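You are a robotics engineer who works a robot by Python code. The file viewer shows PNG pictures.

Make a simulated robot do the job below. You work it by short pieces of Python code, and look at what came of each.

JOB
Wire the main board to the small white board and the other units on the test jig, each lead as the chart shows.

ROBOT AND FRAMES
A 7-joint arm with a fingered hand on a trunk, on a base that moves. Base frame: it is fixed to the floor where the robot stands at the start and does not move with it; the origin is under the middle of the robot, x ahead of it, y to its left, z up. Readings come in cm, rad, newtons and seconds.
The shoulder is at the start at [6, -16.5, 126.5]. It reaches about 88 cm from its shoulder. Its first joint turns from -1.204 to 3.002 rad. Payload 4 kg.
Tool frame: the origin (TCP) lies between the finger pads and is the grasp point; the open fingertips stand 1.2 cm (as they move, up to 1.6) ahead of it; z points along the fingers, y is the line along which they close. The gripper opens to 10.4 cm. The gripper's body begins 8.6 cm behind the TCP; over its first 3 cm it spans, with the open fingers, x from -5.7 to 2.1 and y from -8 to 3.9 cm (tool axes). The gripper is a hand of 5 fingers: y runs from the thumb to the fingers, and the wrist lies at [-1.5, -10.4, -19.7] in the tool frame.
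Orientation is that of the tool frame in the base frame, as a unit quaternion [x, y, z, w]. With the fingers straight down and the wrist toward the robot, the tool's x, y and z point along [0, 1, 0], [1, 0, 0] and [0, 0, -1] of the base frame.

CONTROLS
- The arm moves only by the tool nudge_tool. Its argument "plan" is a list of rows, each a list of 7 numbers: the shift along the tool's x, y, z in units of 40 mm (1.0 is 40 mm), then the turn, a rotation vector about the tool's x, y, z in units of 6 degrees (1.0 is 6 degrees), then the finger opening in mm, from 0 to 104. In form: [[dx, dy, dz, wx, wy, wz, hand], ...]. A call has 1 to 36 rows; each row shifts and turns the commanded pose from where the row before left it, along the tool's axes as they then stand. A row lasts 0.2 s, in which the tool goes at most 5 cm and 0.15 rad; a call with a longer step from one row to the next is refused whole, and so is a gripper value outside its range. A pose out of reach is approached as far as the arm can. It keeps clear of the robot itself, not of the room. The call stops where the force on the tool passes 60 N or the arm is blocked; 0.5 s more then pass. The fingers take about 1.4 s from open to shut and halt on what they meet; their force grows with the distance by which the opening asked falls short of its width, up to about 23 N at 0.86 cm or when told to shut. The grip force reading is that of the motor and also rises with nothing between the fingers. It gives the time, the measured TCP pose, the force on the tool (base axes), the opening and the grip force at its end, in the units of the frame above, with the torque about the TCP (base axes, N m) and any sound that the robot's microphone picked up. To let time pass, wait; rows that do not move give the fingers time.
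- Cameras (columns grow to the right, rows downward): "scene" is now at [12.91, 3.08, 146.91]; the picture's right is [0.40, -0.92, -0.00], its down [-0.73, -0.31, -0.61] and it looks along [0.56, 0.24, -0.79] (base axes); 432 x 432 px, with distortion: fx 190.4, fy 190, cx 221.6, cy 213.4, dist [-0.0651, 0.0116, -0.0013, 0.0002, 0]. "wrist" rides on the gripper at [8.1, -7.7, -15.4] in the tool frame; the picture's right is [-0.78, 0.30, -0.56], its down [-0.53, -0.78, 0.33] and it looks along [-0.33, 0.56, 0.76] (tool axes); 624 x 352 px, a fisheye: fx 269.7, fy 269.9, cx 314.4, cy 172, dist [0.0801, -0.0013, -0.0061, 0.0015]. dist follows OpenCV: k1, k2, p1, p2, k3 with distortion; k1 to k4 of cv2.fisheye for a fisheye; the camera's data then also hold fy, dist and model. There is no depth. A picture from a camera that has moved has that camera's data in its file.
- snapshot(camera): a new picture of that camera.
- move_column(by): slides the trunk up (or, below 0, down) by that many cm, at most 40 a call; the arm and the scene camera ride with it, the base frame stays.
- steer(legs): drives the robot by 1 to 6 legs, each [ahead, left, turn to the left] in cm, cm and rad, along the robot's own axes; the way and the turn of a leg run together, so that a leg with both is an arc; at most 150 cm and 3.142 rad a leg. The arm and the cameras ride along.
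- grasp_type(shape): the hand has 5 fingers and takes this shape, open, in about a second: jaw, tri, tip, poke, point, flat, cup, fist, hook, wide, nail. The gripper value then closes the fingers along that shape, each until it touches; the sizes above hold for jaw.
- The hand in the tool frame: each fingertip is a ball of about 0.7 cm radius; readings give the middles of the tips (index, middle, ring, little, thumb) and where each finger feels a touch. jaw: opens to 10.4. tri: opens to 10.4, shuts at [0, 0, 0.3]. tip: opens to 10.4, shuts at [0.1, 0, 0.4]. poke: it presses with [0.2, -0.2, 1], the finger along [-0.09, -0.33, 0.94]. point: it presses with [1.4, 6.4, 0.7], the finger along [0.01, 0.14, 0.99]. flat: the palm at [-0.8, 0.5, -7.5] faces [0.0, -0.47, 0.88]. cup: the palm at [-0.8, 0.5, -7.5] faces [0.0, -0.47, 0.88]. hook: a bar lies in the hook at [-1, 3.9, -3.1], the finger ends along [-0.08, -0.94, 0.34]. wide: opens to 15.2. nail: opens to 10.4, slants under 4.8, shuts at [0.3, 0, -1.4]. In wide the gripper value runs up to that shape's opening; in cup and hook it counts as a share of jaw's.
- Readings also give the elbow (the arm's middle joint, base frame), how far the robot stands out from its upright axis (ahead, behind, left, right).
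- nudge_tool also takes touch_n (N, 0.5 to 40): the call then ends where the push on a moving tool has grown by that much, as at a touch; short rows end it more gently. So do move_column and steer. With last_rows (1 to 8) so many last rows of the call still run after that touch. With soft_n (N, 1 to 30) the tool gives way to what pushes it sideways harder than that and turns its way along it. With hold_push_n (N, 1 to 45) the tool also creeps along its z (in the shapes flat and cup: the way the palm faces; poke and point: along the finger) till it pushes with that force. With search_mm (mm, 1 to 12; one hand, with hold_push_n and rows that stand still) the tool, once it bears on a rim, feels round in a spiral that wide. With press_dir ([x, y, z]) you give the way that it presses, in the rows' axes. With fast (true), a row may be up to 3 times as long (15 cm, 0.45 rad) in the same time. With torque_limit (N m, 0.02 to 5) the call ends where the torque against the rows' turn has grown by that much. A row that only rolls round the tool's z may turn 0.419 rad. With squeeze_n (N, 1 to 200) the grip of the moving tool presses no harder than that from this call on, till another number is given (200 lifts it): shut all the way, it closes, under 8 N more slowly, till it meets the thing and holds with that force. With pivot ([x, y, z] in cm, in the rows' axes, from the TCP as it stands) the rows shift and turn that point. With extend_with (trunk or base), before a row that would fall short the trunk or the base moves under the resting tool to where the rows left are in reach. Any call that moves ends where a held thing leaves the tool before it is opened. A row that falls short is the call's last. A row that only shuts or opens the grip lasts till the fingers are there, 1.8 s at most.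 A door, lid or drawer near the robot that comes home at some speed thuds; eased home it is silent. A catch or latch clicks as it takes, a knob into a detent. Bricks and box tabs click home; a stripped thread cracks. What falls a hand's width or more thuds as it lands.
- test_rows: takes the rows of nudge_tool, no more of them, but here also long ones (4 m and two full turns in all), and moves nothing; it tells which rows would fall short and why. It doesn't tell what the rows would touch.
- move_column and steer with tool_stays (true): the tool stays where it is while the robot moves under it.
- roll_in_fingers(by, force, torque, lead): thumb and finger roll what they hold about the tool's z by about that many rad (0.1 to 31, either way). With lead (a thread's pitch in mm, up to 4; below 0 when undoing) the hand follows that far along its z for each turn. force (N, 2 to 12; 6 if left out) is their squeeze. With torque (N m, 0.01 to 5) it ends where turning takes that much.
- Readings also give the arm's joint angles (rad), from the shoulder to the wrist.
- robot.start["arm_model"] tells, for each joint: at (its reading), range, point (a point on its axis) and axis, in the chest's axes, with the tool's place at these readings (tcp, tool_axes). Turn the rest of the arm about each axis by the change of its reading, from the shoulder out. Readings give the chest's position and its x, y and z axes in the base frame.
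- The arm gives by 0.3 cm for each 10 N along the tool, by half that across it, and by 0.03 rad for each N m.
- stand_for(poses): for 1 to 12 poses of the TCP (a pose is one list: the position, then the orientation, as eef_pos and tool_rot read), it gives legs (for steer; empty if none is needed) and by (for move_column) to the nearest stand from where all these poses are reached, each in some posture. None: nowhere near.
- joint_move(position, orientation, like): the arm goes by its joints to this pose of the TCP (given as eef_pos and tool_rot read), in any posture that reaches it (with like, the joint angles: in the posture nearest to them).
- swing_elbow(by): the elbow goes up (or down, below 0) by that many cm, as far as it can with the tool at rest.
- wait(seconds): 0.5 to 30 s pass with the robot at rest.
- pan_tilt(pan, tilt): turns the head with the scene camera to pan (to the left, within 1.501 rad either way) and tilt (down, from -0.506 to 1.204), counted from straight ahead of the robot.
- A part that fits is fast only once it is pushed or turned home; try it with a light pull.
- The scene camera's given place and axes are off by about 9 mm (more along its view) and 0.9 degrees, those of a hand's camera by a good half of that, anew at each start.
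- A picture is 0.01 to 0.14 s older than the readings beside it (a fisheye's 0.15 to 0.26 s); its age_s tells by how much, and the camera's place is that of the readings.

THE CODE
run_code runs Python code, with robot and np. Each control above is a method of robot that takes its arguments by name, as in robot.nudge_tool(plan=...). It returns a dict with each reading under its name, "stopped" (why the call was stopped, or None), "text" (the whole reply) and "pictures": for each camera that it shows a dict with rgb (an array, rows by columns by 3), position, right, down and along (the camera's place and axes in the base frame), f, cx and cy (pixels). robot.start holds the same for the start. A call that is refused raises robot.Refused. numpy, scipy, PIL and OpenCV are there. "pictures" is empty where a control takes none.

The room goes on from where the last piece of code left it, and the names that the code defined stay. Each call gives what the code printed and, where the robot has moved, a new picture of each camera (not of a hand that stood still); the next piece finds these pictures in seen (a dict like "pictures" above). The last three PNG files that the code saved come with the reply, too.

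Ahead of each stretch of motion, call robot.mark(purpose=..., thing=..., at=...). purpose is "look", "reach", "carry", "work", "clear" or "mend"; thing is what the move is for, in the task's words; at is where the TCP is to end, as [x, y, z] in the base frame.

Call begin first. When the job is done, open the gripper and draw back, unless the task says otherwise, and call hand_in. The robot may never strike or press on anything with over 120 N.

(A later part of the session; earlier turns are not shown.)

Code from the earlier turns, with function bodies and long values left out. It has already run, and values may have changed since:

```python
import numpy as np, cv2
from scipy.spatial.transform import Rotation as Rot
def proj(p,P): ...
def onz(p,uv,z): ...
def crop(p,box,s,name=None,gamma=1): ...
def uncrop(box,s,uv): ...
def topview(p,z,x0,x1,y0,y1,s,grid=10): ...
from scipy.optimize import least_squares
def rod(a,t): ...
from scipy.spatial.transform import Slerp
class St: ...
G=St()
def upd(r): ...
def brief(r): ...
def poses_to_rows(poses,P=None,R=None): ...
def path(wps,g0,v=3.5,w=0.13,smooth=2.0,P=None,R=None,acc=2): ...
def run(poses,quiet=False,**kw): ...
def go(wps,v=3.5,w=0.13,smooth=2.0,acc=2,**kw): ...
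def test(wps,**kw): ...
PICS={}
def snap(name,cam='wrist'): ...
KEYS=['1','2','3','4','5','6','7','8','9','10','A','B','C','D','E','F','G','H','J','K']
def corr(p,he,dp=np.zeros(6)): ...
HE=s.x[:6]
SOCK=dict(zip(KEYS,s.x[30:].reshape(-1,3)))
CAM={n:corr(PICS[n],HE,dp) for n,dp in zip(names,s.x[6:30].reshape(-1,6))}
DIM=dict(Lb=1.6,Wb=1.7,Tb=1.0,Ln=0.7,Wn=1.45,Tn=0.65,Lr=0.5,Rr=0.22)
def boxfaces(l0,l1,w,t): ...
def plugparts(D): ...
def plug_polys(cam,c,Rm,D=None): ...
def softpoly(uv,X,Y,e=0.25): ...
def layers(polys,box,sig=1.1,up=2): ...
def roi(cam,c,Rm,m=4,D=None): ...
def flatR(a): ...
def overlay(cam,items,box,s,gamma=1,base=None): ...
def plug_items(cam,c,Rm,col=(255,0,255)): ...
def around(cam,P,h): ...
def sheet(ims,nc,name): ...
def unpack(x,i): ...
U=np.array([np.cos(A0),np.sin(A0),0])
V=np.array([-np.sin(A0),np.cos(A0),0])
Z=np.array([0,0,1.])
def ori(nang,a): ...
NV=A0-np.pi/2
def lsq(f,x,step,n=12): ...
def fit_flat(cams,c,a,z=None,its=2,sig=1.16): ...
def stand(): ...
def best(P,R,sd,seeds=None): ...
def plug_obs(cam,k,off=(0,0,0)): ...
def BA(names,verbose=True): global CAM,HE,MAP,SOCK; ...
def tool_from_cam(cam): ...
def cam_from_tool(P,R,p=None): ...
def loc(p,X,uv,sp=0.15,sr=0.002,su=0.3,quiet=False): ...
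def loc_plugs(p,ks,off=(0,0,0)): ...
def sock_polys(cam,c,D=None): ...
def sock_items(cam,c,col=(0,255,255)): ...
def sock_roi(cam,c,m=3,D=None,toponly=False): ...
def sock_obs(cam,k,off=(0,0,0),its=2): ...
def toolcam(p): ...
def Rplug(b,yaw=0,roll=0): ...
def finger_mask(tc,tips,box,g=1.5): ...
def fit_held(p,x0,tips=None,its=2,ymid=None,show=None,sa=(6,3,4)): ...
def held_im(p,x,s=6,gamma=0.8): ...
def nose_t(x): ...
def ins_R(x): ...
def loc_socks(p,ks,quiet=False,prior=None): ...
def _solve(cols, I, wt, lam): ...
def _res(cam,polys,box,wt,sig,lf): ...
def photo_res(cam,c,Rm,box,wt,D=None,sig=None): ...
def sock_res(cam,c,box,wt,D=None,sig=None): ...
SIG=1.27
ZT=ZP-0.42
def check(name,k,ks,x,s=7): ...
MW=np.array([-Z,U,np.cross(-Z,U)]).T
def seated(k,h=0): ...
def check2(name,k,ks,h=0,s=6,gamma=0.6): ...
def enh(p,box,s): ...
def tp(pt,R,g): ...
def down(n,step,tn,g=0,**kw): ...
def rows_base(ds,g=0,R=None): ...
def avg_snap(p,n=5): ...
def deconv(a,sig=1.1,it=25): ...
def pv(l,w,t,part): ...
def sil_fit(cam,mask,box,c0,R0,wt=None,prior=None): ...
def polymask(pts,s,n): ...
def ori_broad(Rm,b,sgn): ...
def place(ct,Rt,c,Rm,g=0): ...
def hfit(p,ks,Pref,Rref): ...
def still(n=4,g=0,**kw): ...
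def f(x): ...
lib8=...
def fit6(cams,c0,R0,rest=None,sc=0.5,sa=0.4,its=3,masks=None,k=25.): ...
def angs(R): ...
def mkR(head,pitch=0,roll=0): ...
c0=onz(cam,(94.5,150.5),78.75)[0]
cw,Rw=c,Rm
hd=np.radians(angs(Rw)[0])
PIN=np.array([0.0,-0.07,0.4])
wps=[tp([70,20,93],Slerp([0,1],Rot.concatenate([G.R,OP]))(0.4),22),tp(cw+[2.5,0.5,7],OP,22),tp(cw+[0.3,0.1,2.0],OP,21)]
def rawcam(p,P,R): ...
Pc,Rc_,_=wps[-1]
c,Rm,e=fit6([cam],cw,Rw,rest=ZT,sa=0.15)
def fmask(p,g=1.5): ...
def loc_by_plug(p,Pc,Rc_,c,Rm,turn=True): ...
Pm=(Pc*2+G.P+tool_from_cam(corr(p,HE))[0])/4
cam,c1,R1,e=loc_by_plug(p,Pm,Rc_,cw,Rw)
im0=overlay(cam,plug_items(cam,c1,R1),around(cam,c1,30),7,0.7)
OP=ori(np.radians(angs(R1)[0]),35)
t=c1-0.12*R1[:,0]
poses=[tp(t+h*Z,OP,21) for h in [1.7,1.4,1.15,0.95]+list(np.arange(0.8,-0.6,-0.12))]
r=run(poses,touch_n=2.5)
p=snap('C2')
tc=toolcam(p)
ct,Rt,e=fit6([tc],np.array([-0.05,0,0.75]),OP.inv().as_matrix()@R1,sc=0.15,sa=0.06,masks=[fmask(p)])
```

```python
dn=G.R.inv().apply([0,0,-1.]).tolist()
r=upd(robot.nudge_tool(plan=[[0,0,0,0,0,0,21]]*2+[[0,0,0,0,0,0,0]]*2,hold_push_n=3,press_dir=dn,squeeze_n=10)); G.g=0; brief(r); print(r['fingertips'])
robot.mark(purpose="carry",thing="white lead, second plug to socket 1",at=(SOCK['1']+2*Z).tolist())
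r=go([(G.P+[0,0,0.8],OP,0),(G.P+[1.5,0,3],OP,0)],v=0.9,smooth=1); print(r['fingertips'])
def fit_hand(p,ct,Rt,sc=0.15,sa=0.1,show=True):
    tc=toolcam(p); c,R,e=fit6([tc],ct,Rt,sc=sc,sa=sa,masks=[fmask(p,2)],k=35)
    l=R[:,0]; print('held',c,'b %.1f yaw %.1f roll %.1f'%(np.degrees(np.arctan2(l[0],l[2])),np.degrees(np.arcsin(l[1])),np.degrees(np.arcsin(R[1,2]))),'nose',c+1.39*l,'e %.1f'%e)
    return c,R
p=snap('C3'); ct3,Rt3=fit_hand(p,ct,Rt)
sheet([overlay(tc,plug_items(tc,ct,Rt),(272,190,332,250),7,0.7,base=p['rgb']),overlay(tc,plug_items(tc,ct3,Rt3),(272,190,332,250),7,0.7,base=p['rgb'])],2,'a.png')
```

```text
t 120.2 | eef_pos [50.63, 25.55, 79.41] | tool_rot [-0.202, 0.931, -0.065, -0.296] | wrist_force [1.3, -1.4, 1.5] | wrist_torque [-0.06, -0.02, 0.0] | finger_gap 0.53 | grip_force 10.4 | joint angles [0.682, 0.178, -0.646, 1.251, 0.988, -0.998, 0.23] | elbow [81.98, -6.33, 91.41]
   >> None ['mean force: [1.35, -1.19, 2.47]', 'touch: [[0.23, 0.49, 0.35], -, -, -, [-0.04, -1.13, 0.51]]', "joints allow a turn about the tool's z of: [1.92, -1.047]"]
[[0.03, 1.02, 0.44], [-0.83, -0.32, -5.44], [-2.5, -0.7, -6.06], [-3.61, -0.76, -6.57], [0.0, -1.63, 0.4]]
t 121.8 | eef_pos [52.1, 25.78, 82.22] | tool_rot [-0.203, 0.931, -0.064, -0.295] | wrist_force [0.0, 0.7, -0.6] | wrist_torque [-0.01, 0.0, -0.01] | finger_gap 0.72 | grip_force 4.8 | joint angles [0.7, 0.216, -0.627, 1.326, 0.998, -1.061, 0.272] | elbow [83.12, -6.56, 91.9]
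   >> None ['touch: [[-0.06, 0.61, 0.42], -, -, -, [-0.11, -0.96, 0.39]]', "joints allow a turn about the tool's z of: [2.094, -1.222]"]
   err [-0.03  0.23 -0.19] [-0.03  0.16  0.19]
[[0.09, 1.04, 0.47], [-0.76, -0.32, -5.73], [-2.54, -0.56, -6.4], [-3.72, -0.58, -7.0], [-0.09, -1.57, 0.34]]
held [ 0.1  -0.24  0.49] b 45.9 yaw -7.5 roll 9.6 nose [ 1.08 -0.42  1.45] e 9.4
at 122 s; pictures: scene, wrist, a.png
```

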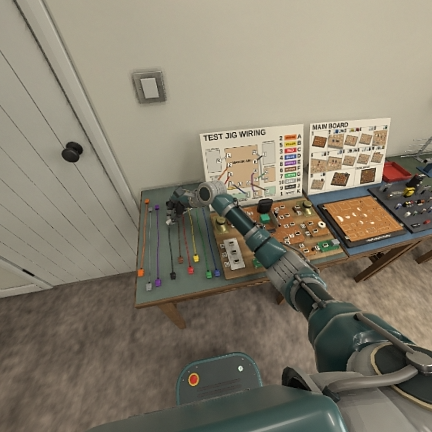

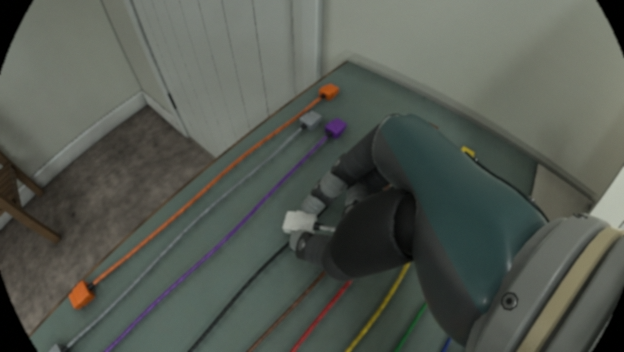

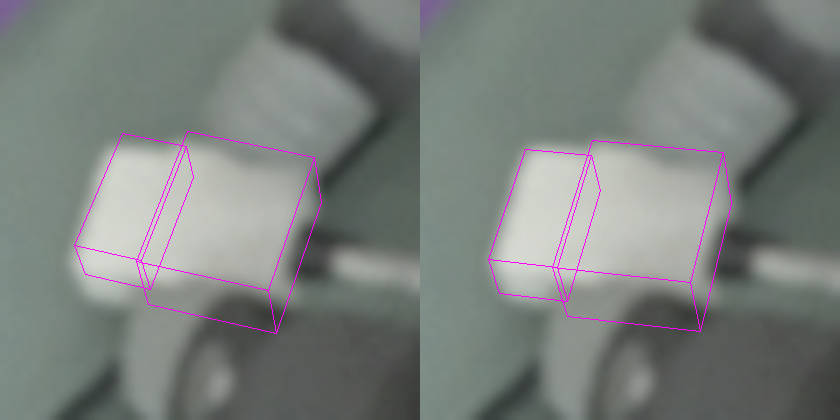

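```python
ct,Rt=ct3,Rt3
def ori_mix(Ra,Rb,t): return Slerp([0,1],Rot.concatenate([Ra,Rb]))(t)
k='1'; Pe,Re,_=place(ct,Rt,seated(k,2.2),MW)
print(Re.as_matrix().T)
wps=[((62,18,90),ori(np.radians(240),15),0),((76,15,91),ori(np.radians(268),-25),0),(Pe+[0,-1.5,2.5],Re,0),(Pe,Re,0)]
print(test(wps)[:60])
r=go(wps,v=2.5,w=0.11,smooth=2.5); print(r['fingertips'])
p=snap('C4'); cam,ob=loc_socks(p,['5','4','3','2','1','A','6']); G.P,G.R=tool_from_cam(cam); CAM['C4']=cam
d=deconv(avg_snap(p,3)); box=(250,185,335,255)
sheet([overlay(cam,plug_items(tc,ct,Rt)+sock_items(cam,SOCK[k])+plug_items(cam,seated('K'),MW,(255,255,0)),box,7,0.7,base=d),crop(d,box,7,gamma=0.7)],2,'a.png')
```

```text
[[ 0.06 -0.7  -0.71]
 [-0.97 -0.21  0.13]
 [-0.24  0.68 -0.69]]
every row is in reach
fingertips at the last pose, as now be
t 126.6 | eef_pos [81.07, 24.24, 84.54] | tool_rot [0.698, -0.597, -0.34, -0.2] | wrist_force [-0.5, -0.2, -0.4] | wrist_torque [-0.01, 0.02, -0.01] | finger_gap 0.63 | grip_force 4.6 | joint angles [0.4, 0.796, -0.335, 1.555, 1.724, -1.025, -1.979] | elbow [101.27, -17.59, 95.05]
   >> None ['touch: [[0.0, 0.61, 0.42], -, -, -, [0.05, -0.95, 0.44]]', "joints allow a turn about the tool's z of: [1.047, -3.491]"]
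   err [ 0.04 -0.35  0.06] [ 0.17 -0.15 -0.38]
[[0.09, 1.04, 0.47], [-0.76, -0.32, -5.73], [-2.54, -0.56, -6.4], [-3.7, -0.61, -6.85], [-0.02, -1.49, 0.42]]
loc n 6 d [-0.04  0.16  0.  ] [-0.12  0.33  0.05] rms px 1.59
   {'5': [-0.9, 0.1], '4': [0.5, -0.0], '3': [1.0, 0.6], '2': [-0.0, -4.0], '1': [-1.3, -3.2], 'A': [0.1, 0.3]}
at 127 s; pictures: scene, wrist, a.png
```

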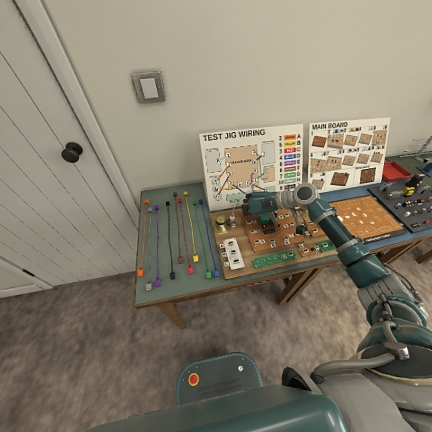

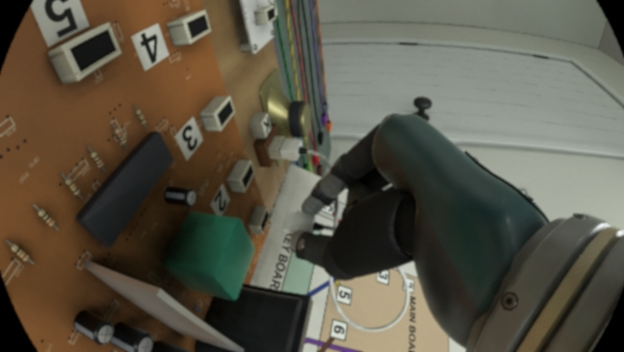

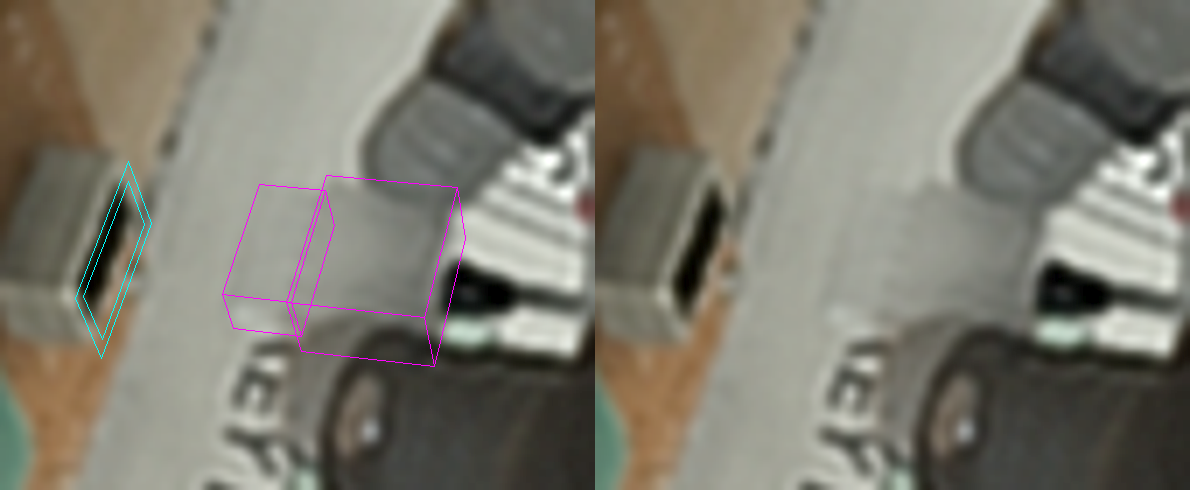

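```python
lib9=r'''
import re
def touches(r):
    m=re.search(r'touch: (\[.*\])',r['text'])
    if not m: return [None]*5
    return eval(re.sub(r'(?<=[\[ ])-(?=[,\]])','None',m.group(1)))
def plugparts(D):
    return [boxfaces(-D['Lb']/2-D['Lr'],-D['Lb']/2,2*D['Rr'],2*D['Rr']),boxfaces(-D['Lb']/2,D['Lb']/2,D['Wb'],D['Tb']),boxfaces(D['Lb']/2,D['Lb']/2+D['Ln'],D['Wn'],D['Tn'])]
def roi(cam,c,Rm,m=4,D=None):
    P=plug_polys(cam,c,Rm,D); uv=np.vstack([p for l,p in P])
    box=(max(int(uv[:,0].min())-m-2,0),max(int(uv[:,1].min())-m-2,0),min(int(uv[:,0].max())+m+4,624),min(int(uv[:,1].max())+m+4,352))
    L=layers(P,box,0.3); a=((1-L[0])>0.3).astype(np.uint8)
    wt=cv2.dilate(a,cv2.getStructuringElement(cv2.MORPH_ELLIPSE,(2*m+1,2*m+1))).astype(float)
    q=proj(cam,[c-Rm[:,0]*1.55,c-Rm[:,0]*3])-np.array(box[:2]); wt=cv2.line(wt,tuple(int(round(v)) for v in q[0]),tuple(int(round(v)) for v in q[1]),0,11)
    return box,wt
def coarse_sock(cam,k,rad=7):
    box,wt=sock_roi(cam,SOCK[k],2); L=layers(sock_polys(cam,SOCK[k]),box,SIG)
    T=(0.35*L[0]+0.03*L[1]+0.8*L.get(7,0)+0.5*sum(L.get(j,0) for j in range(2,7))).astype(np.float32)
    g=cv2.copyMakeBorder(cam['rgb'][...,2],rad,rad,rad,rad,cv2.BORDER_REPLICATE).astype(np.float32)
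    W=sock_roi(cam,SOCK[k],2)[1].astype(np.float32)
    M=cv2.matchTemplate(g[box[1]:box[3]+2*rad,box[0]:box[2]+2*rad],T,cv2.TM_CCOEFF_NORMED,mask=W); M=np.nan_to_num(M,nan=-1,posinf=-1)
    j=np.unravel_index(M.argmax(),M.shape); return proj(cam,SOCK[k])[0]+np.array([j[1]-rad,j[0]-rad]),M.max()
def loc(p,X,uv,sp=0.15,sr=0.002,su=0.3,quiet=False):
    X=np.array(X); uv=np.array(uv); d=np.zeros(6)
    if len(X):
        for f in [4,2,1]:
            s=least_squares(lambda d:np.r_[((proj(corr(p,HE,d),X)-uv)/(su*f)).ravel(),d[:3]/sp,d[3:]/sr],d,loss='cauchy',f_scale=2); d=s.x
    if not quiet: print('loc n',len(X),'d',d[:3],np.degrees(d[3:]))
    return corr(p,HE,d)
HAND=np.zeros((352,624),np.uint8)
cv2.fillPoly(HAND,[np.array([(298,200),(325,165),(378,118),(420,110),(624,215),(624,352),(455,352),(420,268),(340,290),(285,265),(283,238),(310,225)])],1)
def loc_socks(p,ks=None,quiet=False):
    cam=corr(p,HE); cand={}
    for k in ks or [k for k in KEYS if k not in FILLED]:
        u=proj(cam,SOCK[k])[0]; v=SOCK[k]-cam['position']; dist=np.linalg.norm(v)
        if not(8<u[0]<616 and 8<u[1]<344) or HAND[int(u[1]),int(u[0])] or dist>32 or np.hypot(u[0]-314,u[1]-172)>300 or -v[2]/dist<0.12: continue
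        uv,sc=coarse_sock(cam,k,int(np.clip(110/dist,4,12)))
        if sc>0.62: cand[k]=uv
    cam=loc(p,[SOCK[k] for k in cand],list(cand.values()),su=0.7,quiet=True); ob={}
    for k in cand:
        if np.linalg.norm(proj(cam,SOCK[k])[0]-cand[k])<3:
            uv,e=sock_obs(cam,k,its=2)
            if e<10: ob[k]=uv
    cam=loc(p,[SOCK[k] for k in ob],list(ob.values()),quiet=True)
    if not quiet: print('loc d',cam['position']-corr(p,HE)['position'],{k:round(float(np.linalg.norm(proj(cam,SOCK[k])[0]-ob[k])),1) for k in ob})
    return cam,ob
def hpars(R): 
    l=R[:,0]; return np.degrees([np.arctan2(l[0],l[2]),np.arcsin(l[1]),np.arcsin(R[1,2])])
def fit_hand(p,ct,Rt,ym=None,sc=0.1,sa=(3,4,4),k=30.,g=2):
    """sa: prior sd (deg) about the plug's length, width, thickness axes"""
    tc=toolcam(p); c,R=np.array(ct,float),np.array(Rt); m=fmask(p,g)
    if ym is not None: c[1]=ym
    for it in range(3):
        box,wt=roi(tc,c,R,3); wt=wt*m(box)
        def f(x):
            c_=c+x[:3]; R_=R@Rot.from_rotvec(x[3:]).as_matrix(); d=c_-ct
            return np.r_[photo_res(tc,c_,R_,box,wt)/k,d[0]/sc,d[2]/sc,(c_[1]-ym)/0.04 if ym is not None else d[1]/sc,Rot.from_matrix(np.array(Rt).T@R_).as_rotvec(degrees=True)/np.array(sa)]
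        x,e=lsq(f,np.zeros(6),[.005]*3+[.008]*3,8); c=c+x[:3]; R=R@Rot.from_rotvec(x[3:]).as_matrix()
    print('held',c,'b,yaw,roll',hpars(R).round(1),'nose',c+1.39*R[:,0],'e %.1f'%(e*k))
    return c,R
HB=(274,194,334,250)
def hand_im(p,ct,Rt,extra=[],s=6,gamma=0.7,box=HB,dec=False):
    tc=toolcam(p); return overlay(tc,[((255,0,255),uv) for l,uv in plug_polys(tc,ct,Rt)]+extra,box,s,gamma,base=deconv(p['rgb'].astype(float),it=6) if dec else None)
'''
open('lib9.py','w').write(lib9); exec(lib9); FILLED={'K':'white'}
Rpre=np.array([[0.74,-0.02,0.68],[0.05,-0.99,-0.09],[0.67,0.1,-0.73]]).T; Rpre=Rot.from_matrix(Rpre).as_matrix()
c2_,R2_=fit_hand(PICS['C2'],np.array([-0.05,-0.09,0.68]),Rpre)
ct,Rt=fit_hand(PICS['C3'],c2_,R2_,ym=-0.18)
cam,ob=loc_socks(PICS['C4']); G.P,G.R=tool_from_cam(cam); CAM['C4']=cam
sheet([hand_im(PICS['C2'],c2_,R2_),hand_im(PICS['C3'],ct,Rt),hand_im(PICS['C4'],ct,Rt,dec=True),overlay(cam,plug_items(cam,seated('K'),MW),around(cam,seated('K'),24),7,0.7,base=d)],4,'a.png')
```

```text
held [-0.05 -0.08  0.68] b,yaw,roll [47.3 -1.4  5.7] nose [ 0.97 -0.12  1.62] e 6.8
held [ 0.05 -0.19  0.6 ] b,yaw,roll [46.7 -7.3  9.5] nose [ 1.05 -0.37  1.55] e 9.6
loc d [0.03 0.11 0.15] {'2': 0.2, '3': 0.3, '4': 0.1, '5': 0.2, 'A': 0.3}
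at 127 s; pictures: a.png
```

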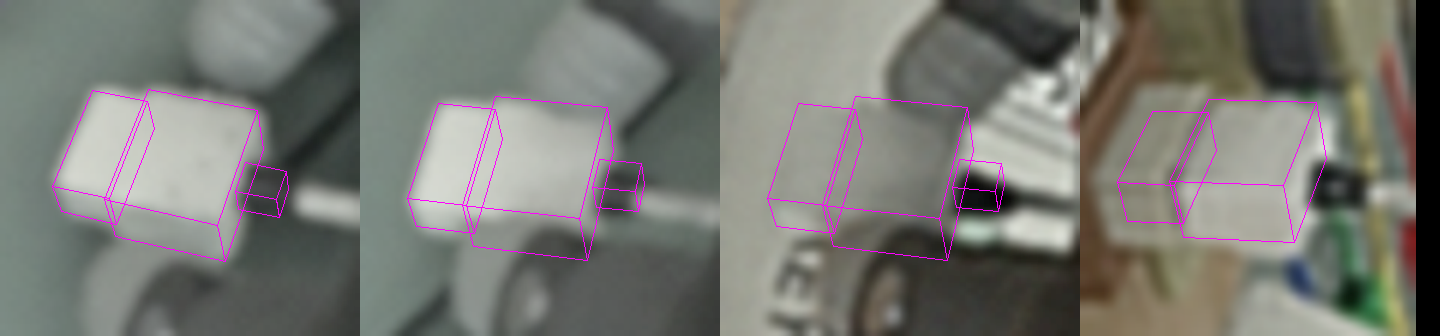

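```python
def fit_pts(p,ct,Rt,pts,box,s,ym,su=0.5,sc=0.12,sa=(3,4,4)):
    tc=toolcam(p); uvs=uncrop(box,s,[b for a,b in pts]); Xs=np.array([a for a,b in pts])
    def f(x):
        R=Rt@Rot.from_rotvec(x[3:]).as_matrix(); c=ct+x[:3]
        return np.r_[((proj(tc,c+Xs@R.T)-uvs)/su).ravel(),x[0]/sc,x[2]/sc,(c[1]-ym)/0.04,np.degrees(x[3:])/np.array(sa)]
    s_=least_squares(f,np.zeros(6)); c=ct+s_.x[:3]; R=Rt@Rot.from_rotvec(s_.x[3:]).as_matrix()
    print('held',c,hpars(R).round(1),'nose',c+1.39*R[:,0],(s_.fun[:2*len(pts)]*su).round(1)); return c,R
ct,Rt=fit_pts(PICS['C3'],c2_,R2_,[(pv(1,-1,1,'n'),(78,104)),(pv(1,1,1,'n'),(48,199)),(pv(1,1,-1,'n'),(57,226)),(pv(0.27,0,0,'r'),(258,200))],HB,6,-0.18)
Pe,Re,_=place(ct,Rt,seated(k,1.05),MW)
r=go([(Pe+0.5*Z,Re,0),(Pe,Re,0)],v=0.6,w=0.06,smooth=1); print(r['fingertips'])
p=snap('C5'); cam,ob=loc_socks(p); G.P,G.R=tool_from_cam(cam); CAM['C5']=cam
def nose_off(k,ct,Rt):
    d=G.P+G.R.apply(ct+1.39*Rt[:,0])-SOCK[k]; return np.array([d@U,d@V,d[2]])
print(nose_off(k,ct,Rt))
d=deconv(avg_snap(p,3)); box=(262,190,332,250)
sheet([overlay(cam,[((255,0,255),uv) for l,uv in plug_polys(tc,ct,Rt)]+sock_items(cam,SOCK[k]),box,7,0.7,base=d),crop(d,box,7,gamma=0.7),hand_im(PICS['C3'],ct,Rt,s=7)],3,'a.png')
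```

```text
held [-0.06 -0.2   0.77] [48.9 -4.4  5.8] nose [ 0.98 -0.31  1.68] [ 0.6 -0.1 -0.2  0.3 -0.4 -0.   0.1 -0.4]
t 127.8 | eef_pos [80.98, 24.24, 83.35] | tool_rot [0.682, -0.604, -0.333, -0.241] | wrist_force [-0.6, 0.2, -0.3] | wrist_torque [0.03, 0.0, -0.03] | finger_gap 0.63 | grip_force 4.3 | joint angles [0.339, 0.803, -0.335, 1.618, 1.637, -0.913, -1.951] | elbow [101.31, -19.27, 94.33]
   >> None ['touch: [[-0.04, 0.58, 0.39], -, -, -, [0.02, -0.95, 0.35]]', "joints allow a turn about the tool's z of: [1.92, -3.665]"]
   err [-0.09 -0.03 -0.02] [-0.41 -0.24  0.34]
[[0.09, 1.04, 0.47], [-0.76, -0.32, -5.73], [-2.54, -0.56, -6.4], [-3.7, -0.61, -6.85], [-0.02, -1.49, 0.42]]
loc d [0.07 0.01 0.14] {'2': 0.1, '3': 0.3, '4': 0.0, '5': 0.1}
[-0.04 -0.09  0.41]
at 128 s; pictures: scene, wrist, a.png
```

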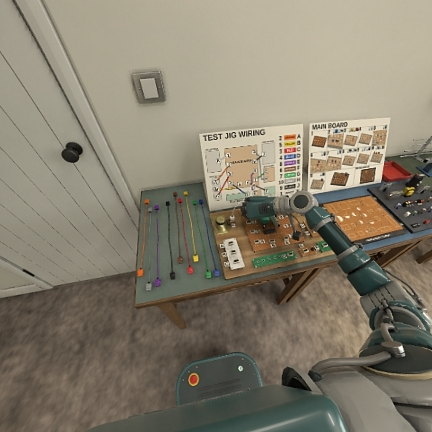

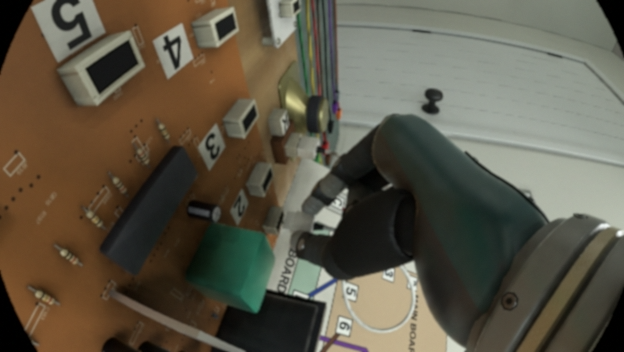

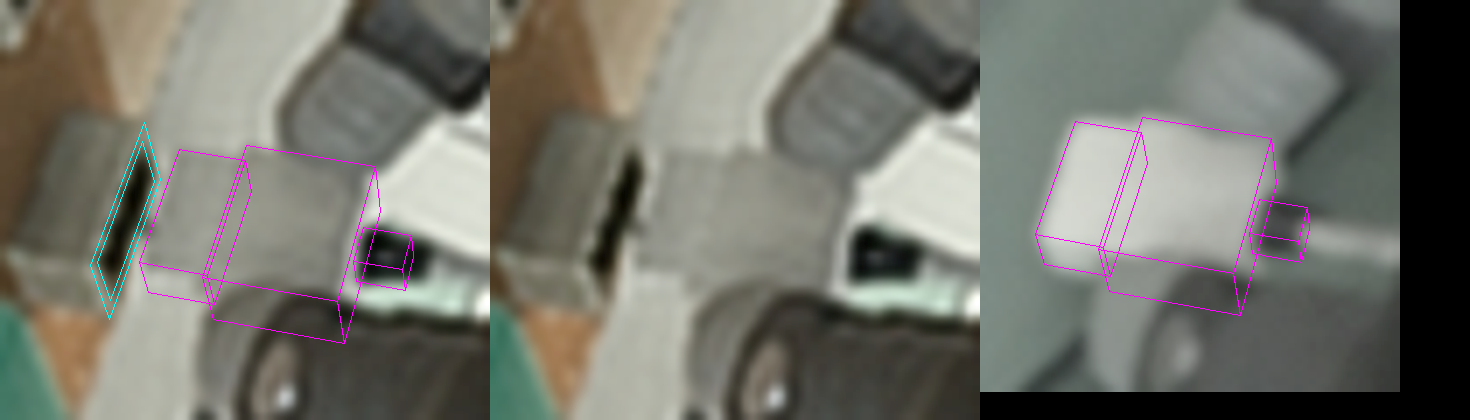

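```python
def look_ins(name,k,ct,Rt,img=True):
    p=snap(name); cam,ob=loc_socks(p); G.P,G.R=tool_from_cam(cam); CAM[name]=cam; print('nose',nose_off(k,ct,Rt))
    if img:
        d=deconv(avg_snap(p,2),it=15); box=(266,192,330,248); tc=toolcam(p)
        sheet([overlay(cam,[((255,0,255),uv) for l,uv in plug_polys(tc,ct,Rt)]+sock_items(cam,SOCK[k]),box,6,0.7,base=d),crop(d,box,6,gamma=0.7)],2,'a.png')
    return p
robot.mark(purpose="work",thing="white lead, plug into socket 1",at=place(ct,Rt,seated(k),MW)[0].tolist())
r=run([place(ct,Rt,seated(k,h),MW) for h in [1.05,0.92]+list(np.arange(0.82,-0.4,-0.08))],touch_n=3)
r=upd(robot.wait(seconds=0.5)); brief(r)
p=look_ins('C6',k,ct,Rt)
```

```text
t 130.3 | eef_pos [81.01, 24.22, 82.92] | tool_rot [0.678, -0.606, -0.335, -0.246] | wrist_force [0.0, -1.1, 1.6] | wrist_torque [0.0, -0.01, 0.01] | finger_gap 0.42 | grip_force 8.5 | joint angles [0.33, 0.794, -0.333, 1.613, 1.63, -0.899, -1.962] | elbow [101.24, -19.22, 94.01]
   >> stopped in row 10: the force on the tool changed by as much as was asked; the commanded pose now lies on the row's line, as far along as the tool got ['touch: [[0.04, 0.6, 0.54], -, -, -, [-0.1, -1.07, 0.38]]', "joints allow a turn about the tool's z of: [1.92, -3.665]", "stopped in row 10: the force on the tool changed by as much as was asked; the commanded pose now lies on the row's line, as far along as the tool got"]
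   err [-0.06 -0.05  0.98] [ 0.16 -0.22 -0.23]
t 130.8 | eef_pos [81.06, 24.22, 82.89] | tool_rot [0.679, -0.606, -0.334, -0.246] | wrist_force [0.1, 0.2, 1.4] | wrist_torque [0.02, -0.03, -0.04] | finger_gap 0.64 | grip_force 4.6 | joint angles [0.328, 0.794, -0.333, 1.613, 1.63, -0.899, -1.962] | elbow [101.24, -19.22, 94.01]
   >> None ['mean force: [-0.11, 0.02, 0.94]', 'touch: [[0.08, 0.72, 0.43], -, -, -, [-0.08, -0.95, 0.41]]']
loc d [0.1  0.09 0.09] {'2': 0.2, '3': 0.5, '4': 0.1, '5': 0.1}
nose [ 0.01  0.05 -0.15]
at 131 s; pictures: scene, wrist, a.png
```

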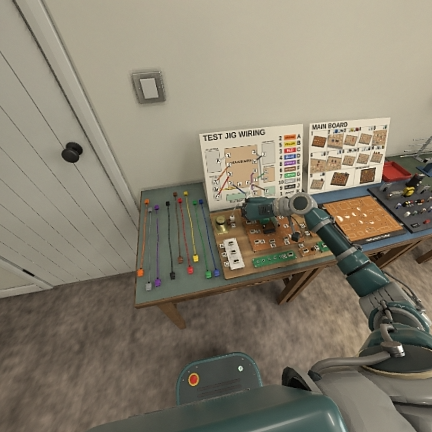

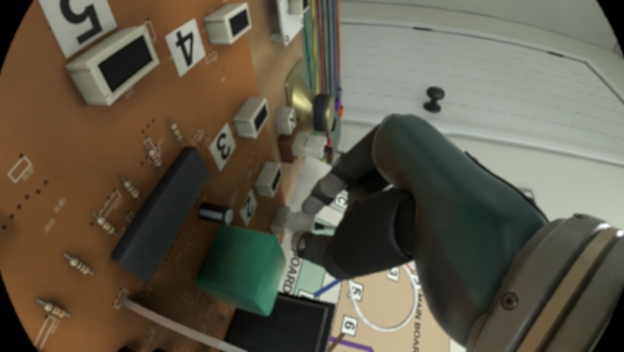

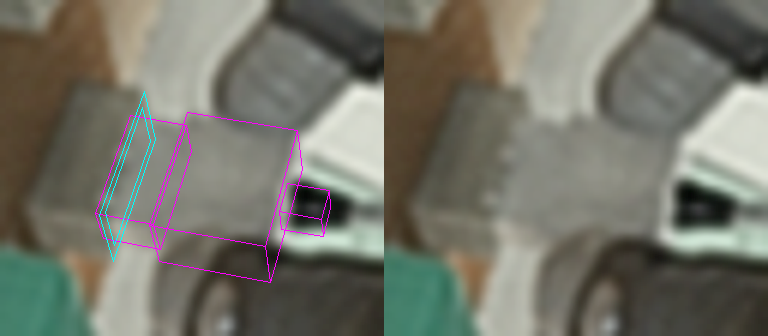

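```python
def wiggle(push=5,rad=0.1,turns=2,n=8,tail=3,**kw):
    th=np.arange(1,turns*n+1)*2*np.pi/n; rr=rad*np.minimum(1,np.minimum(th,th[-1]-th)/(np.pi/2))
    pts=np.vstack([[0,0,0],rr[:,None]*(np.sin(th)[:,None]*U+np.cos(th)[:,None]*V)])
    dn=G.R.inv().apply([0,0,-1.]).tolist(); z0=G.P[2]
    r=upd(robot.nudge_tool(plan=rows_base([0*Z]*2+list(np.diff(pts,axis=0))+[0*Z]*tail),hold_push_n=push,press_dir=dn,**kw)); brief(r); print(r['fingertips']); return r
r=wiggle(5,0.12,2,squeeze_n=10)
p=look_ins('C7',k,ct,Rt)
```

```text
t 135.1 | eef_pos [81.01, 24.23, 82.72] | tool_rot [0.677, -0.607, -0.336, -0.247] | wrist_force [0.3, -1.0, 5.4] | wrist_torque [0.02, 0.01, 0.0] | finger_gap 0.46 | grip_force 9.7 | joint angles [0.328, 0.791, -0.332, 1.606, 1.632, -0.897, -1.97] | elbow [101.08, -18.85, 93.74]
   >> None ['mean force: [-0.46, -0.89, 4.89]', 'touch: [[-0.05, 0.59, 0.46], -, -, -, [-0.11, -0.93, 0.49]]', "joints allow a turn about the tool's z of: [1.92, -3.665]"]
[[0.1, 1.11, 0.48], [-0.86, -0.31, -5.89], [-2.48, -0.4, -6.52], [-3.69, -0.6, -7.0], [-0.16, -1.56, 0.41]]
loc d [0.   0.13 0.01] {'2': 0.2, '3': 0.3, '4': 0.2, '5': 0.1}
nose [-0.    0.08 -0.28]
at 135 s; pictures: scene, wrist, a.png
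```

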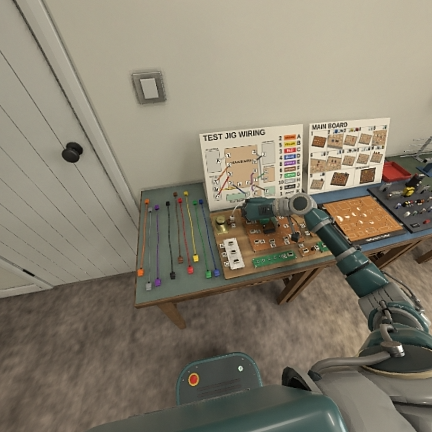

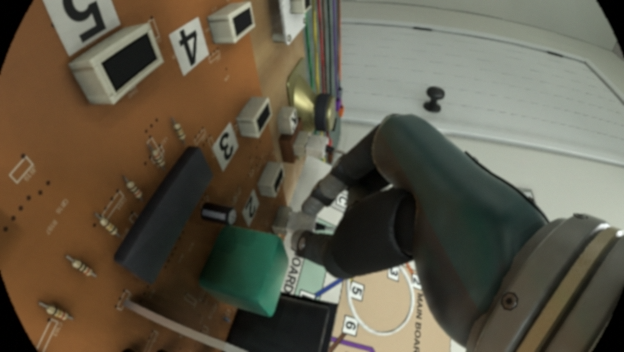

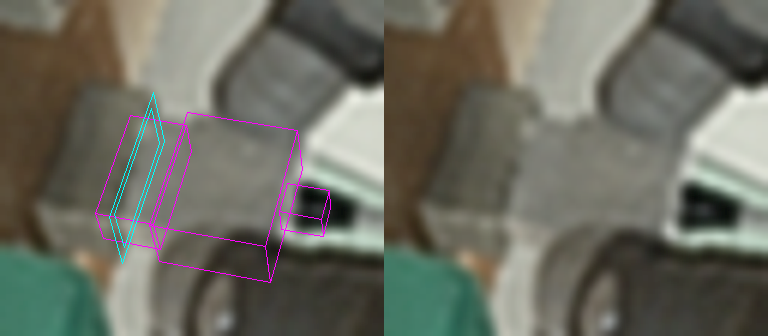

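```python
def twist(seq,push,ct,Rt,**kw):
    """seq: list of (dU,dV,rotvec deg in U,V,Z) per row, about the nose"""
    nose=G.P+G.R.apply(ct+1.39*Rt[:,0]); P,R=G.P,G.R; poses=[]
    for du,dv,a,b,c in seq:
        Q=Rot.from_rotvec(np.radians(a*U+b*V+c*Z)); d=du*U+dv*V
        P=nose+Q.apply(P-nose)+d; nose=nose+d; R=Q*R; poses.append((P,R,0))
    dn=G.R.inv().apply([0,0,-1.]).tolist()
    r=upd(robot.nudge_tool(plan=poses_to_rows(poses),hold_push_n=push,press_dir=dn,**kw)); brief(r); print(r['fingertips']); return r
r=twist([(0,0,0,0,-1.5)]*7+[(0,0,0,0,0)]*3,4,ct,Rt)
p=look_ins('C8',k,ct,Rt)
```

```text
t 137.3 | eef_pos [80.79, 24.33, 82.68] | tool_rot [-0.619, 0.666, 0.312, 0.278] | wrist_force [0.4, -0.2, 5.4] | wrist_torque [0.05, 0.01, 0.03] | finger_gap 0.39 | grip_force 9.8 | joint angles [0.267, 0.801, -0.346, 1.724, 1.391, -0.73, -1.669] | elbow [101.12, -20.68, 93.61]
   >> None ['mean force: [0.18, -0.6, 3.18]', 'touch: [[0.03, 0.61, 0.52], -, -, -, [-0.12, -1.03, 0.38]]', "joints allow a turn about the tool's z of: [1.571, -3.84]"]
[[0.13, 1.02, 0.5], [-0.86, -0.31, -5.89], [-2.48, -0.4, -6.52], [-3.69, -0.6, -7.0], [-0.28, -1.46, 0.41]]
loc d [ 0.09  0.08 -0.06] {'2': 0.5, '3': 0.1, '4': 0.1, '5': 0.0}
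nose [-0.05  0.06 -0.31]
at 137 s; pictures: scene, wrist, a.png
```

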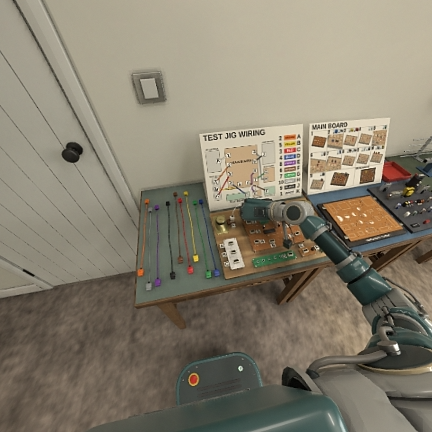

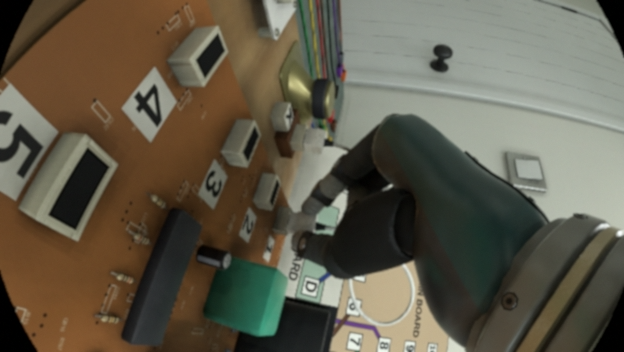

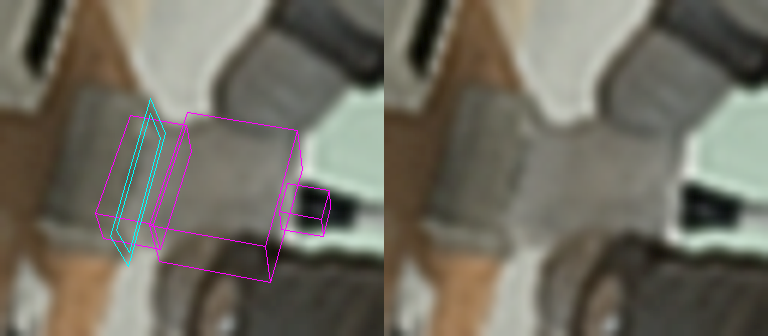

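```python
print(CAM['C8']['position'])
r=twist([(0.025,0,0,0.7,0.6)]*9+[(0,0,0,0,0)]*4,5,ct,Rt)
p=look_ins('C9',k,ct,Rt)
```

```text
[88.1   7.5  86.27]
t 140.1 | eef_pos [81.19, 24.31, 82.57] | tool_rot [-0.631, 0.652, 0.357, 0.221] | wrist_force [-1.1, -1.9, 5.6] | wrist_torque [0.04, 0.01, 0.04] | finger_gap 0.47 | grip_force 9.6 | joint angles [0.267, 0.768, -0.276, 1.607, 1.681, -0.831, -1.939] | elbow [100.42, -20.46, 92.93]
   >> None ['mean force: [-1.43, -1.09, 5.11]', 'touch: [[0.14, 0.67, 0.52], -, -, -, [0.02, -0.87, 0.41]]', "joints allow a turn about the tool's z of: [1.047, -3.84]"]
[[0.1, 1.05, 0.4], [-0.86, -0.31, -5.89], [-2.48, -0.4, -6.52], [-3.69, -0.6, -7.0], [-0.06, -1.38, 0.28]]
loc d [0.03 0.2  0.03] {'2': 0.2, '3': 0.1, '4': 0.1, '5': 0.1}
nose [ 0.05  0.05 -0.34]
at 140 s; pictures: scene, wrist, a.png
```

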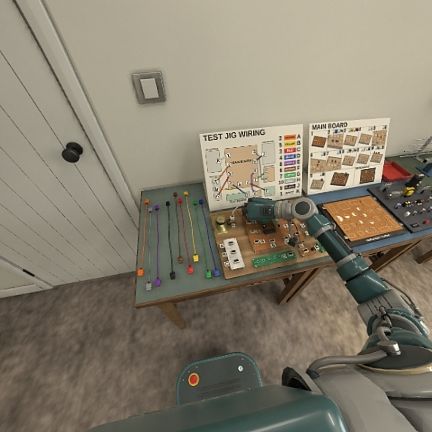

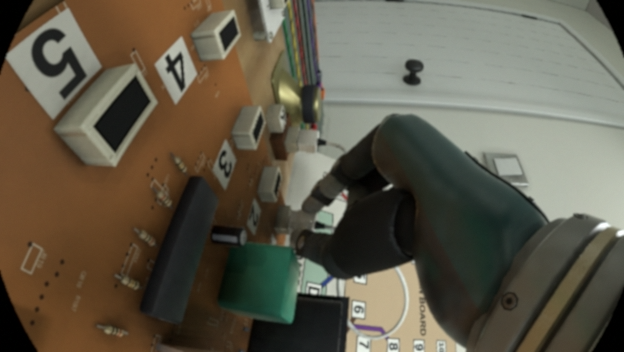

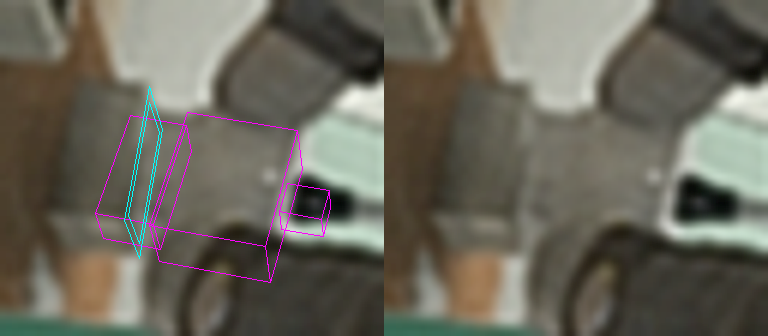

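```python
r=twist([(0.02,0,0,0,0)]*5+[(0,0,0,0,0)]*5,8.5,ct,Rt,squeeze_n=12)
p=look_ins('C10',k,ct,Rt)
```

```text
t 142.6 | eef_pos [81.35, 23.97, 82.07] | tool_rot [-0.633, 0.652, 0.356, 0.22] | wrist_force [-1.6, -4.1, 1.2] | wrist_torque [-0.04, 0.01, -0.02] | finger_gap 0.57 | grip_force 12.5 | joint angles [0.26, 0.766, -0.276, 1.602, 1.686, -0.834, -1.948] | elbow [100.72, -20.64, 92.77]
   >> None ['mean force: [-2.44, -2.3, 7.59]', 'touch: [[-0.29, 0.57, 0.97], -, -, -, [-0.41, -0.7, 0.89]]', "joints allow a turn about the tool's z of: [1.047, -3.84]"]
[[0.22, 0.6, 0.3], [-0.85, -0.29, -5.88], [-2.48, -0.4, -6.52], [-3.69, -0.6, -7.0], [0.06, -0.65, 0.17]]
loc d [ 0.01  0.04 -0.02] {'3': 0.4, '4': 0.1, '5': 0.1}
nose [ 0.19 -0.26 -0.83]
at 143 s; pictures: scene, wrist, a.png
```

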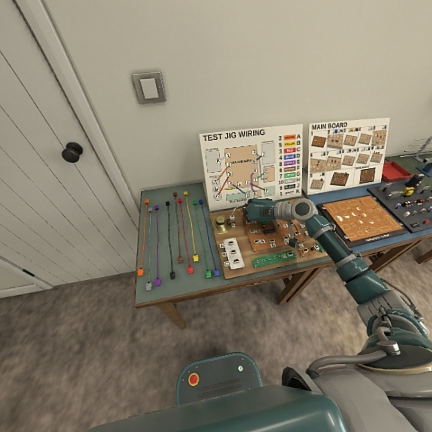

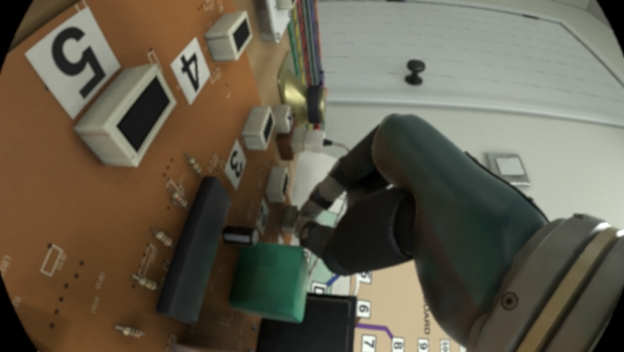

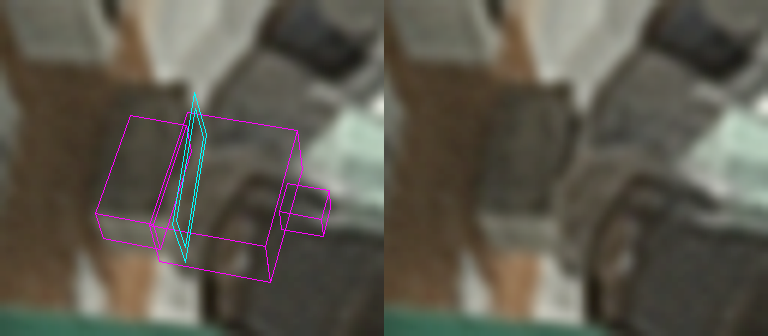

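```python
robot.mark(purpose="mend",thing="white lead, plug in socket 1",at=(G.P+[0,-0.4,0.6]).tolist())
P0,R0=G.P,G.R; O45=ori(NV,-42)
r=run([(P0+[-0.1,-0.3,0.15],R0,0),(P0+[-0.15,-0.5,0.3],R0,0)]+path([tp(SOCK[k]-1.0*V+1.4*Z,O45,21)],21,v=0.4,w=0.06,P=P0+[-0.15,-0.5,0.3])+[tp(SOCK[k]-1.0*V+1.4*Z,O45,21)]*2,squeeze_n=10)
p=snap('C11'); cam,ob=loc_socks(p); G.P,G.R=tool_from_cam(cam); CAM['C11']=cam
d=deconv(avg_snap(p,3),it=15); box=around(cam,seated(k),30)
sheet([overlay(cam,plug_items(cam,seated(k,0.45),MW)+sock_items(cam,SOCK[k]),box,7,0.7,base=d),crop(d,box,7,gamma=0.7)],2,'a.png')
```

```text
t 145.1 | eef_pos [81.15, 24.01, 82.89] | tool_rot [0.675, -0.645, -0.256, -0.25] | wrist_force [1.2, -0.4, -0.2] | wrist_torque [-0.03, -0.03, 0.04] | finger_gap 2.32 | grip_force 0.0 | joint angles [0.393, 0.834, -0.421, 1.686, 1.415, -0.913, -1.634] | elbow [102.06, -18.18, 95.61]
   >> None ['mean force: [-0.12, -0.28, -0.21]', "joints allow a turn about the tool's z of: [1.745, -3.491]"]
   err [0.02 0.37 0.03] [-0.04 -0.42 -0.25]
loc d [0.06 0.12 0.05] {'2': 0.2, '3': 0.2, '4': 0.1, '5': 0.1}
at 145 s; pictures: scene, wrist, a.png
```

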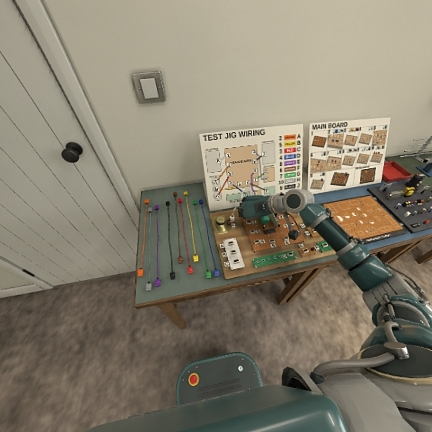

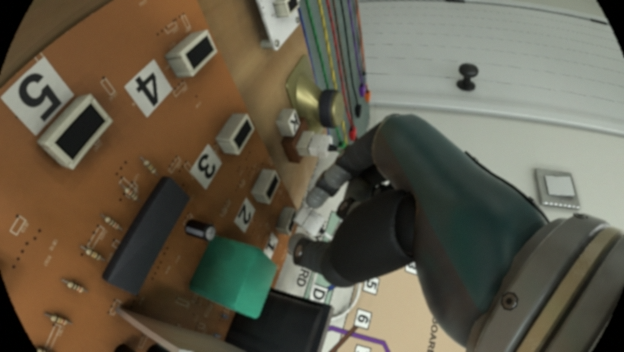

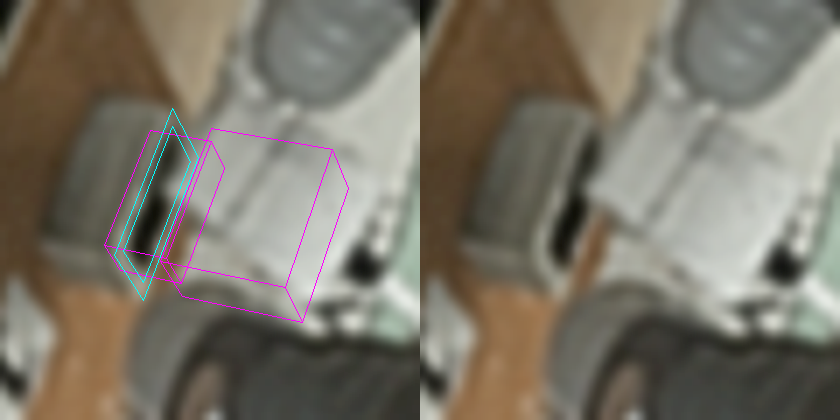

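```python
d11=d; O10=ori(NV,-12)
r=go([tp(SOCK[k]-2.2*V+2.2*Z,O45,22),tp(SOCK[k]-2.5*V+0.5*U+3.6*Z,O10,22)],v=0.9,w=0.11,smooth=1.5)
p=snap('C12'); cam,ob=loc_socks(p); G.P,G.R=tool_from_cam(cam); CAM['C12']=cam
d=deconv(avg_snap(p,3),it=15); box=around(cam,seated(k),30)
sheet([overlay(cam,sock_items(cam,SOCK[k]),box,8,0.7,base=d),crop(d11,around(CAM['C11'],seated(k),30),8,gamma=0.7)],2,'a.png')
```

```text
t 147.4 | eef_pos [81.68, 22.4, 85.2] | tool_rot [0.722, -0.684, -0.075, -0.073] | wrist_force [-0.9, -0.2, -0.1] | wrist_torque [0.01, -0.03, -0.01] | finger_gap 2.37 | grip_force 0.0 | joint angles [0.747, 0.764, -0.569, 1.435, 1.518, -1.435, -1.351] | elbow [100.16, -10.61, 99.33]
   >> None ["joints allow a turn about the tool's z of: [3.84, -2.094]"]
   err [-0.01  0.05  0.05] [ 0.02 -0.16  0.39]
loc d [-0.1   0.19 -0.06] {'2': 0.2, '3': 0.1, '4': 0.1, '5': 0.3, '6': 0.5, 'A': 0.2, 'B': 0.1, 'C': 0.2}
at 147 s; pictures: scene, wrist, a.png
```

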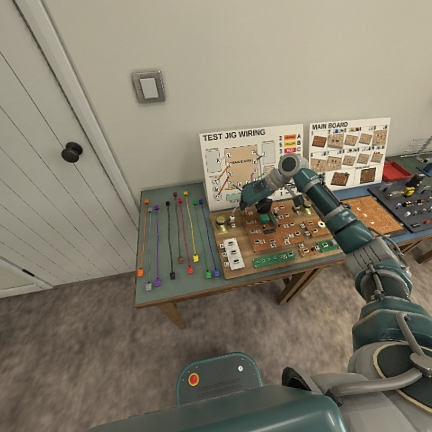

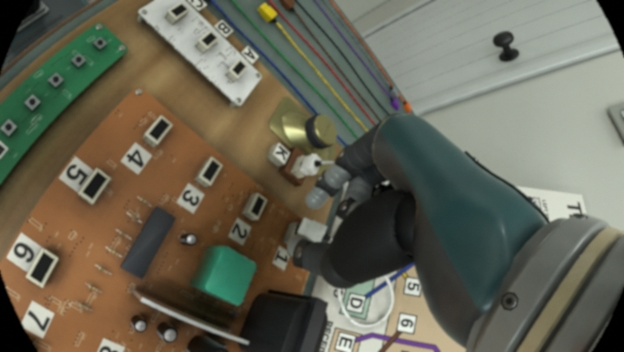

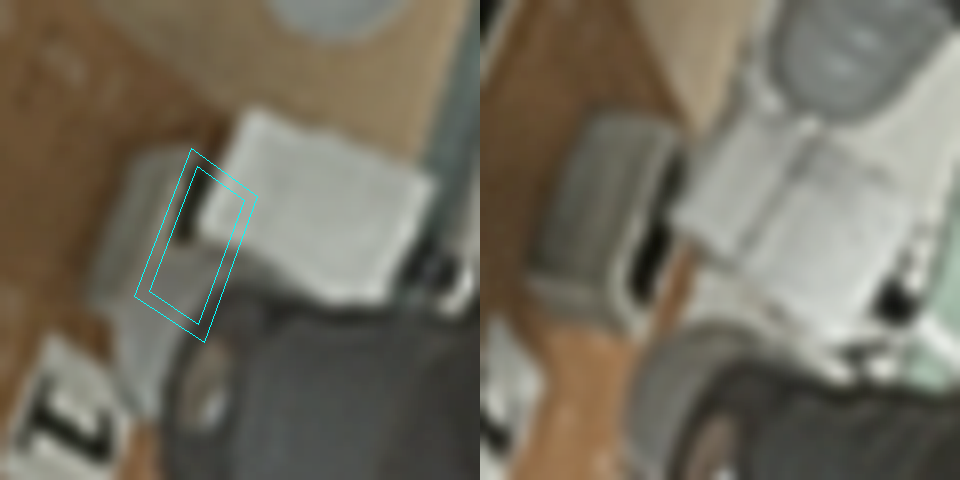

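```python
def fit_corners(views,c0,R0,sc=1.0):
    def f(x):
        R=Rot.from_rotvec(x[3:]).as_matrix()@R0; c=c0+x[:3]; out=[]
        for cm,box,s,pts in views:
            out.append((proj(cm,c+np.array([a for a,b in pts])@R.T)-uncrop(box,s,[b for a,b in pts])).ravel())
        return np.concatenate(out+[x[:3]/sc*0.3])
    s_=least_squares(f,np.zeros(6),loss='soft_l1'); print('res',s_.fun[:-3].round(1))
    return c0+s_.x[:3],Rot.from_rotvec(s_.x[3:]).as_matrix()@R0
v12=(CAM['C12'],around(CAM['C12'],seated(k),30),8,[(pv(1,-1,1,'n'),(251,110)),(pv(1,1,1,'n'),(200,228)),(pv(1,-1,1,'b'),(320,130)),(pv(-1,-1,1,'b'),(435,184)),(pv(0.27,0,0,'r'),(428,268))])
v11=(CAM['C11'],around(CAM['C11'],seated(k),30),8,[(pv(1,-1,1,'n'),(270,112)),(pv(1,1,1,'n'),(192,212)),(pv(1,-1,1,'b'),(332,140)),(pv(1,1,1,'b'),(260,250)),(pv(0.27,0,0,'r'),(417,302))])
c,Rm=fit_corners([v12,v11],seated(k,0.8),MW); print(c-SOCK[k],Rm.T)
print([ (c+Rm@pv(1,a,b,'n')-SOCK[k]).round(2).tolist() for a in (-1,1) for b in (-1,1)])
sheet([overlay(v[0],plug_items(v[0],c,Rm),v[1],6,0.7,base=b) for v,b in [(v12,d),(v11,d11)]],2,'a.png')
```

```text
res [ 1.   1.  -0.5 -0.6  0.1  0.1  0.1 -0.5 -0.2  0.1 -0.8 -1.4  0.4  0.3  0.2 -1.  -0.1  1.5 -0.   0.5]
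[-0.58  0.86  1.18] [[-0.14 -0.61 -0.78]
 [ 0.99 -0.09 -0.11]
 [-0.01 -0.79  0.61]]
[[-1.47, 0.31, -0.01], [-1.47, -0.15, 0.35], [-0.08, 0.18, -0.16], [-0.08, -0.28, 0.2]]
at 147 s; pictures: a.png
```

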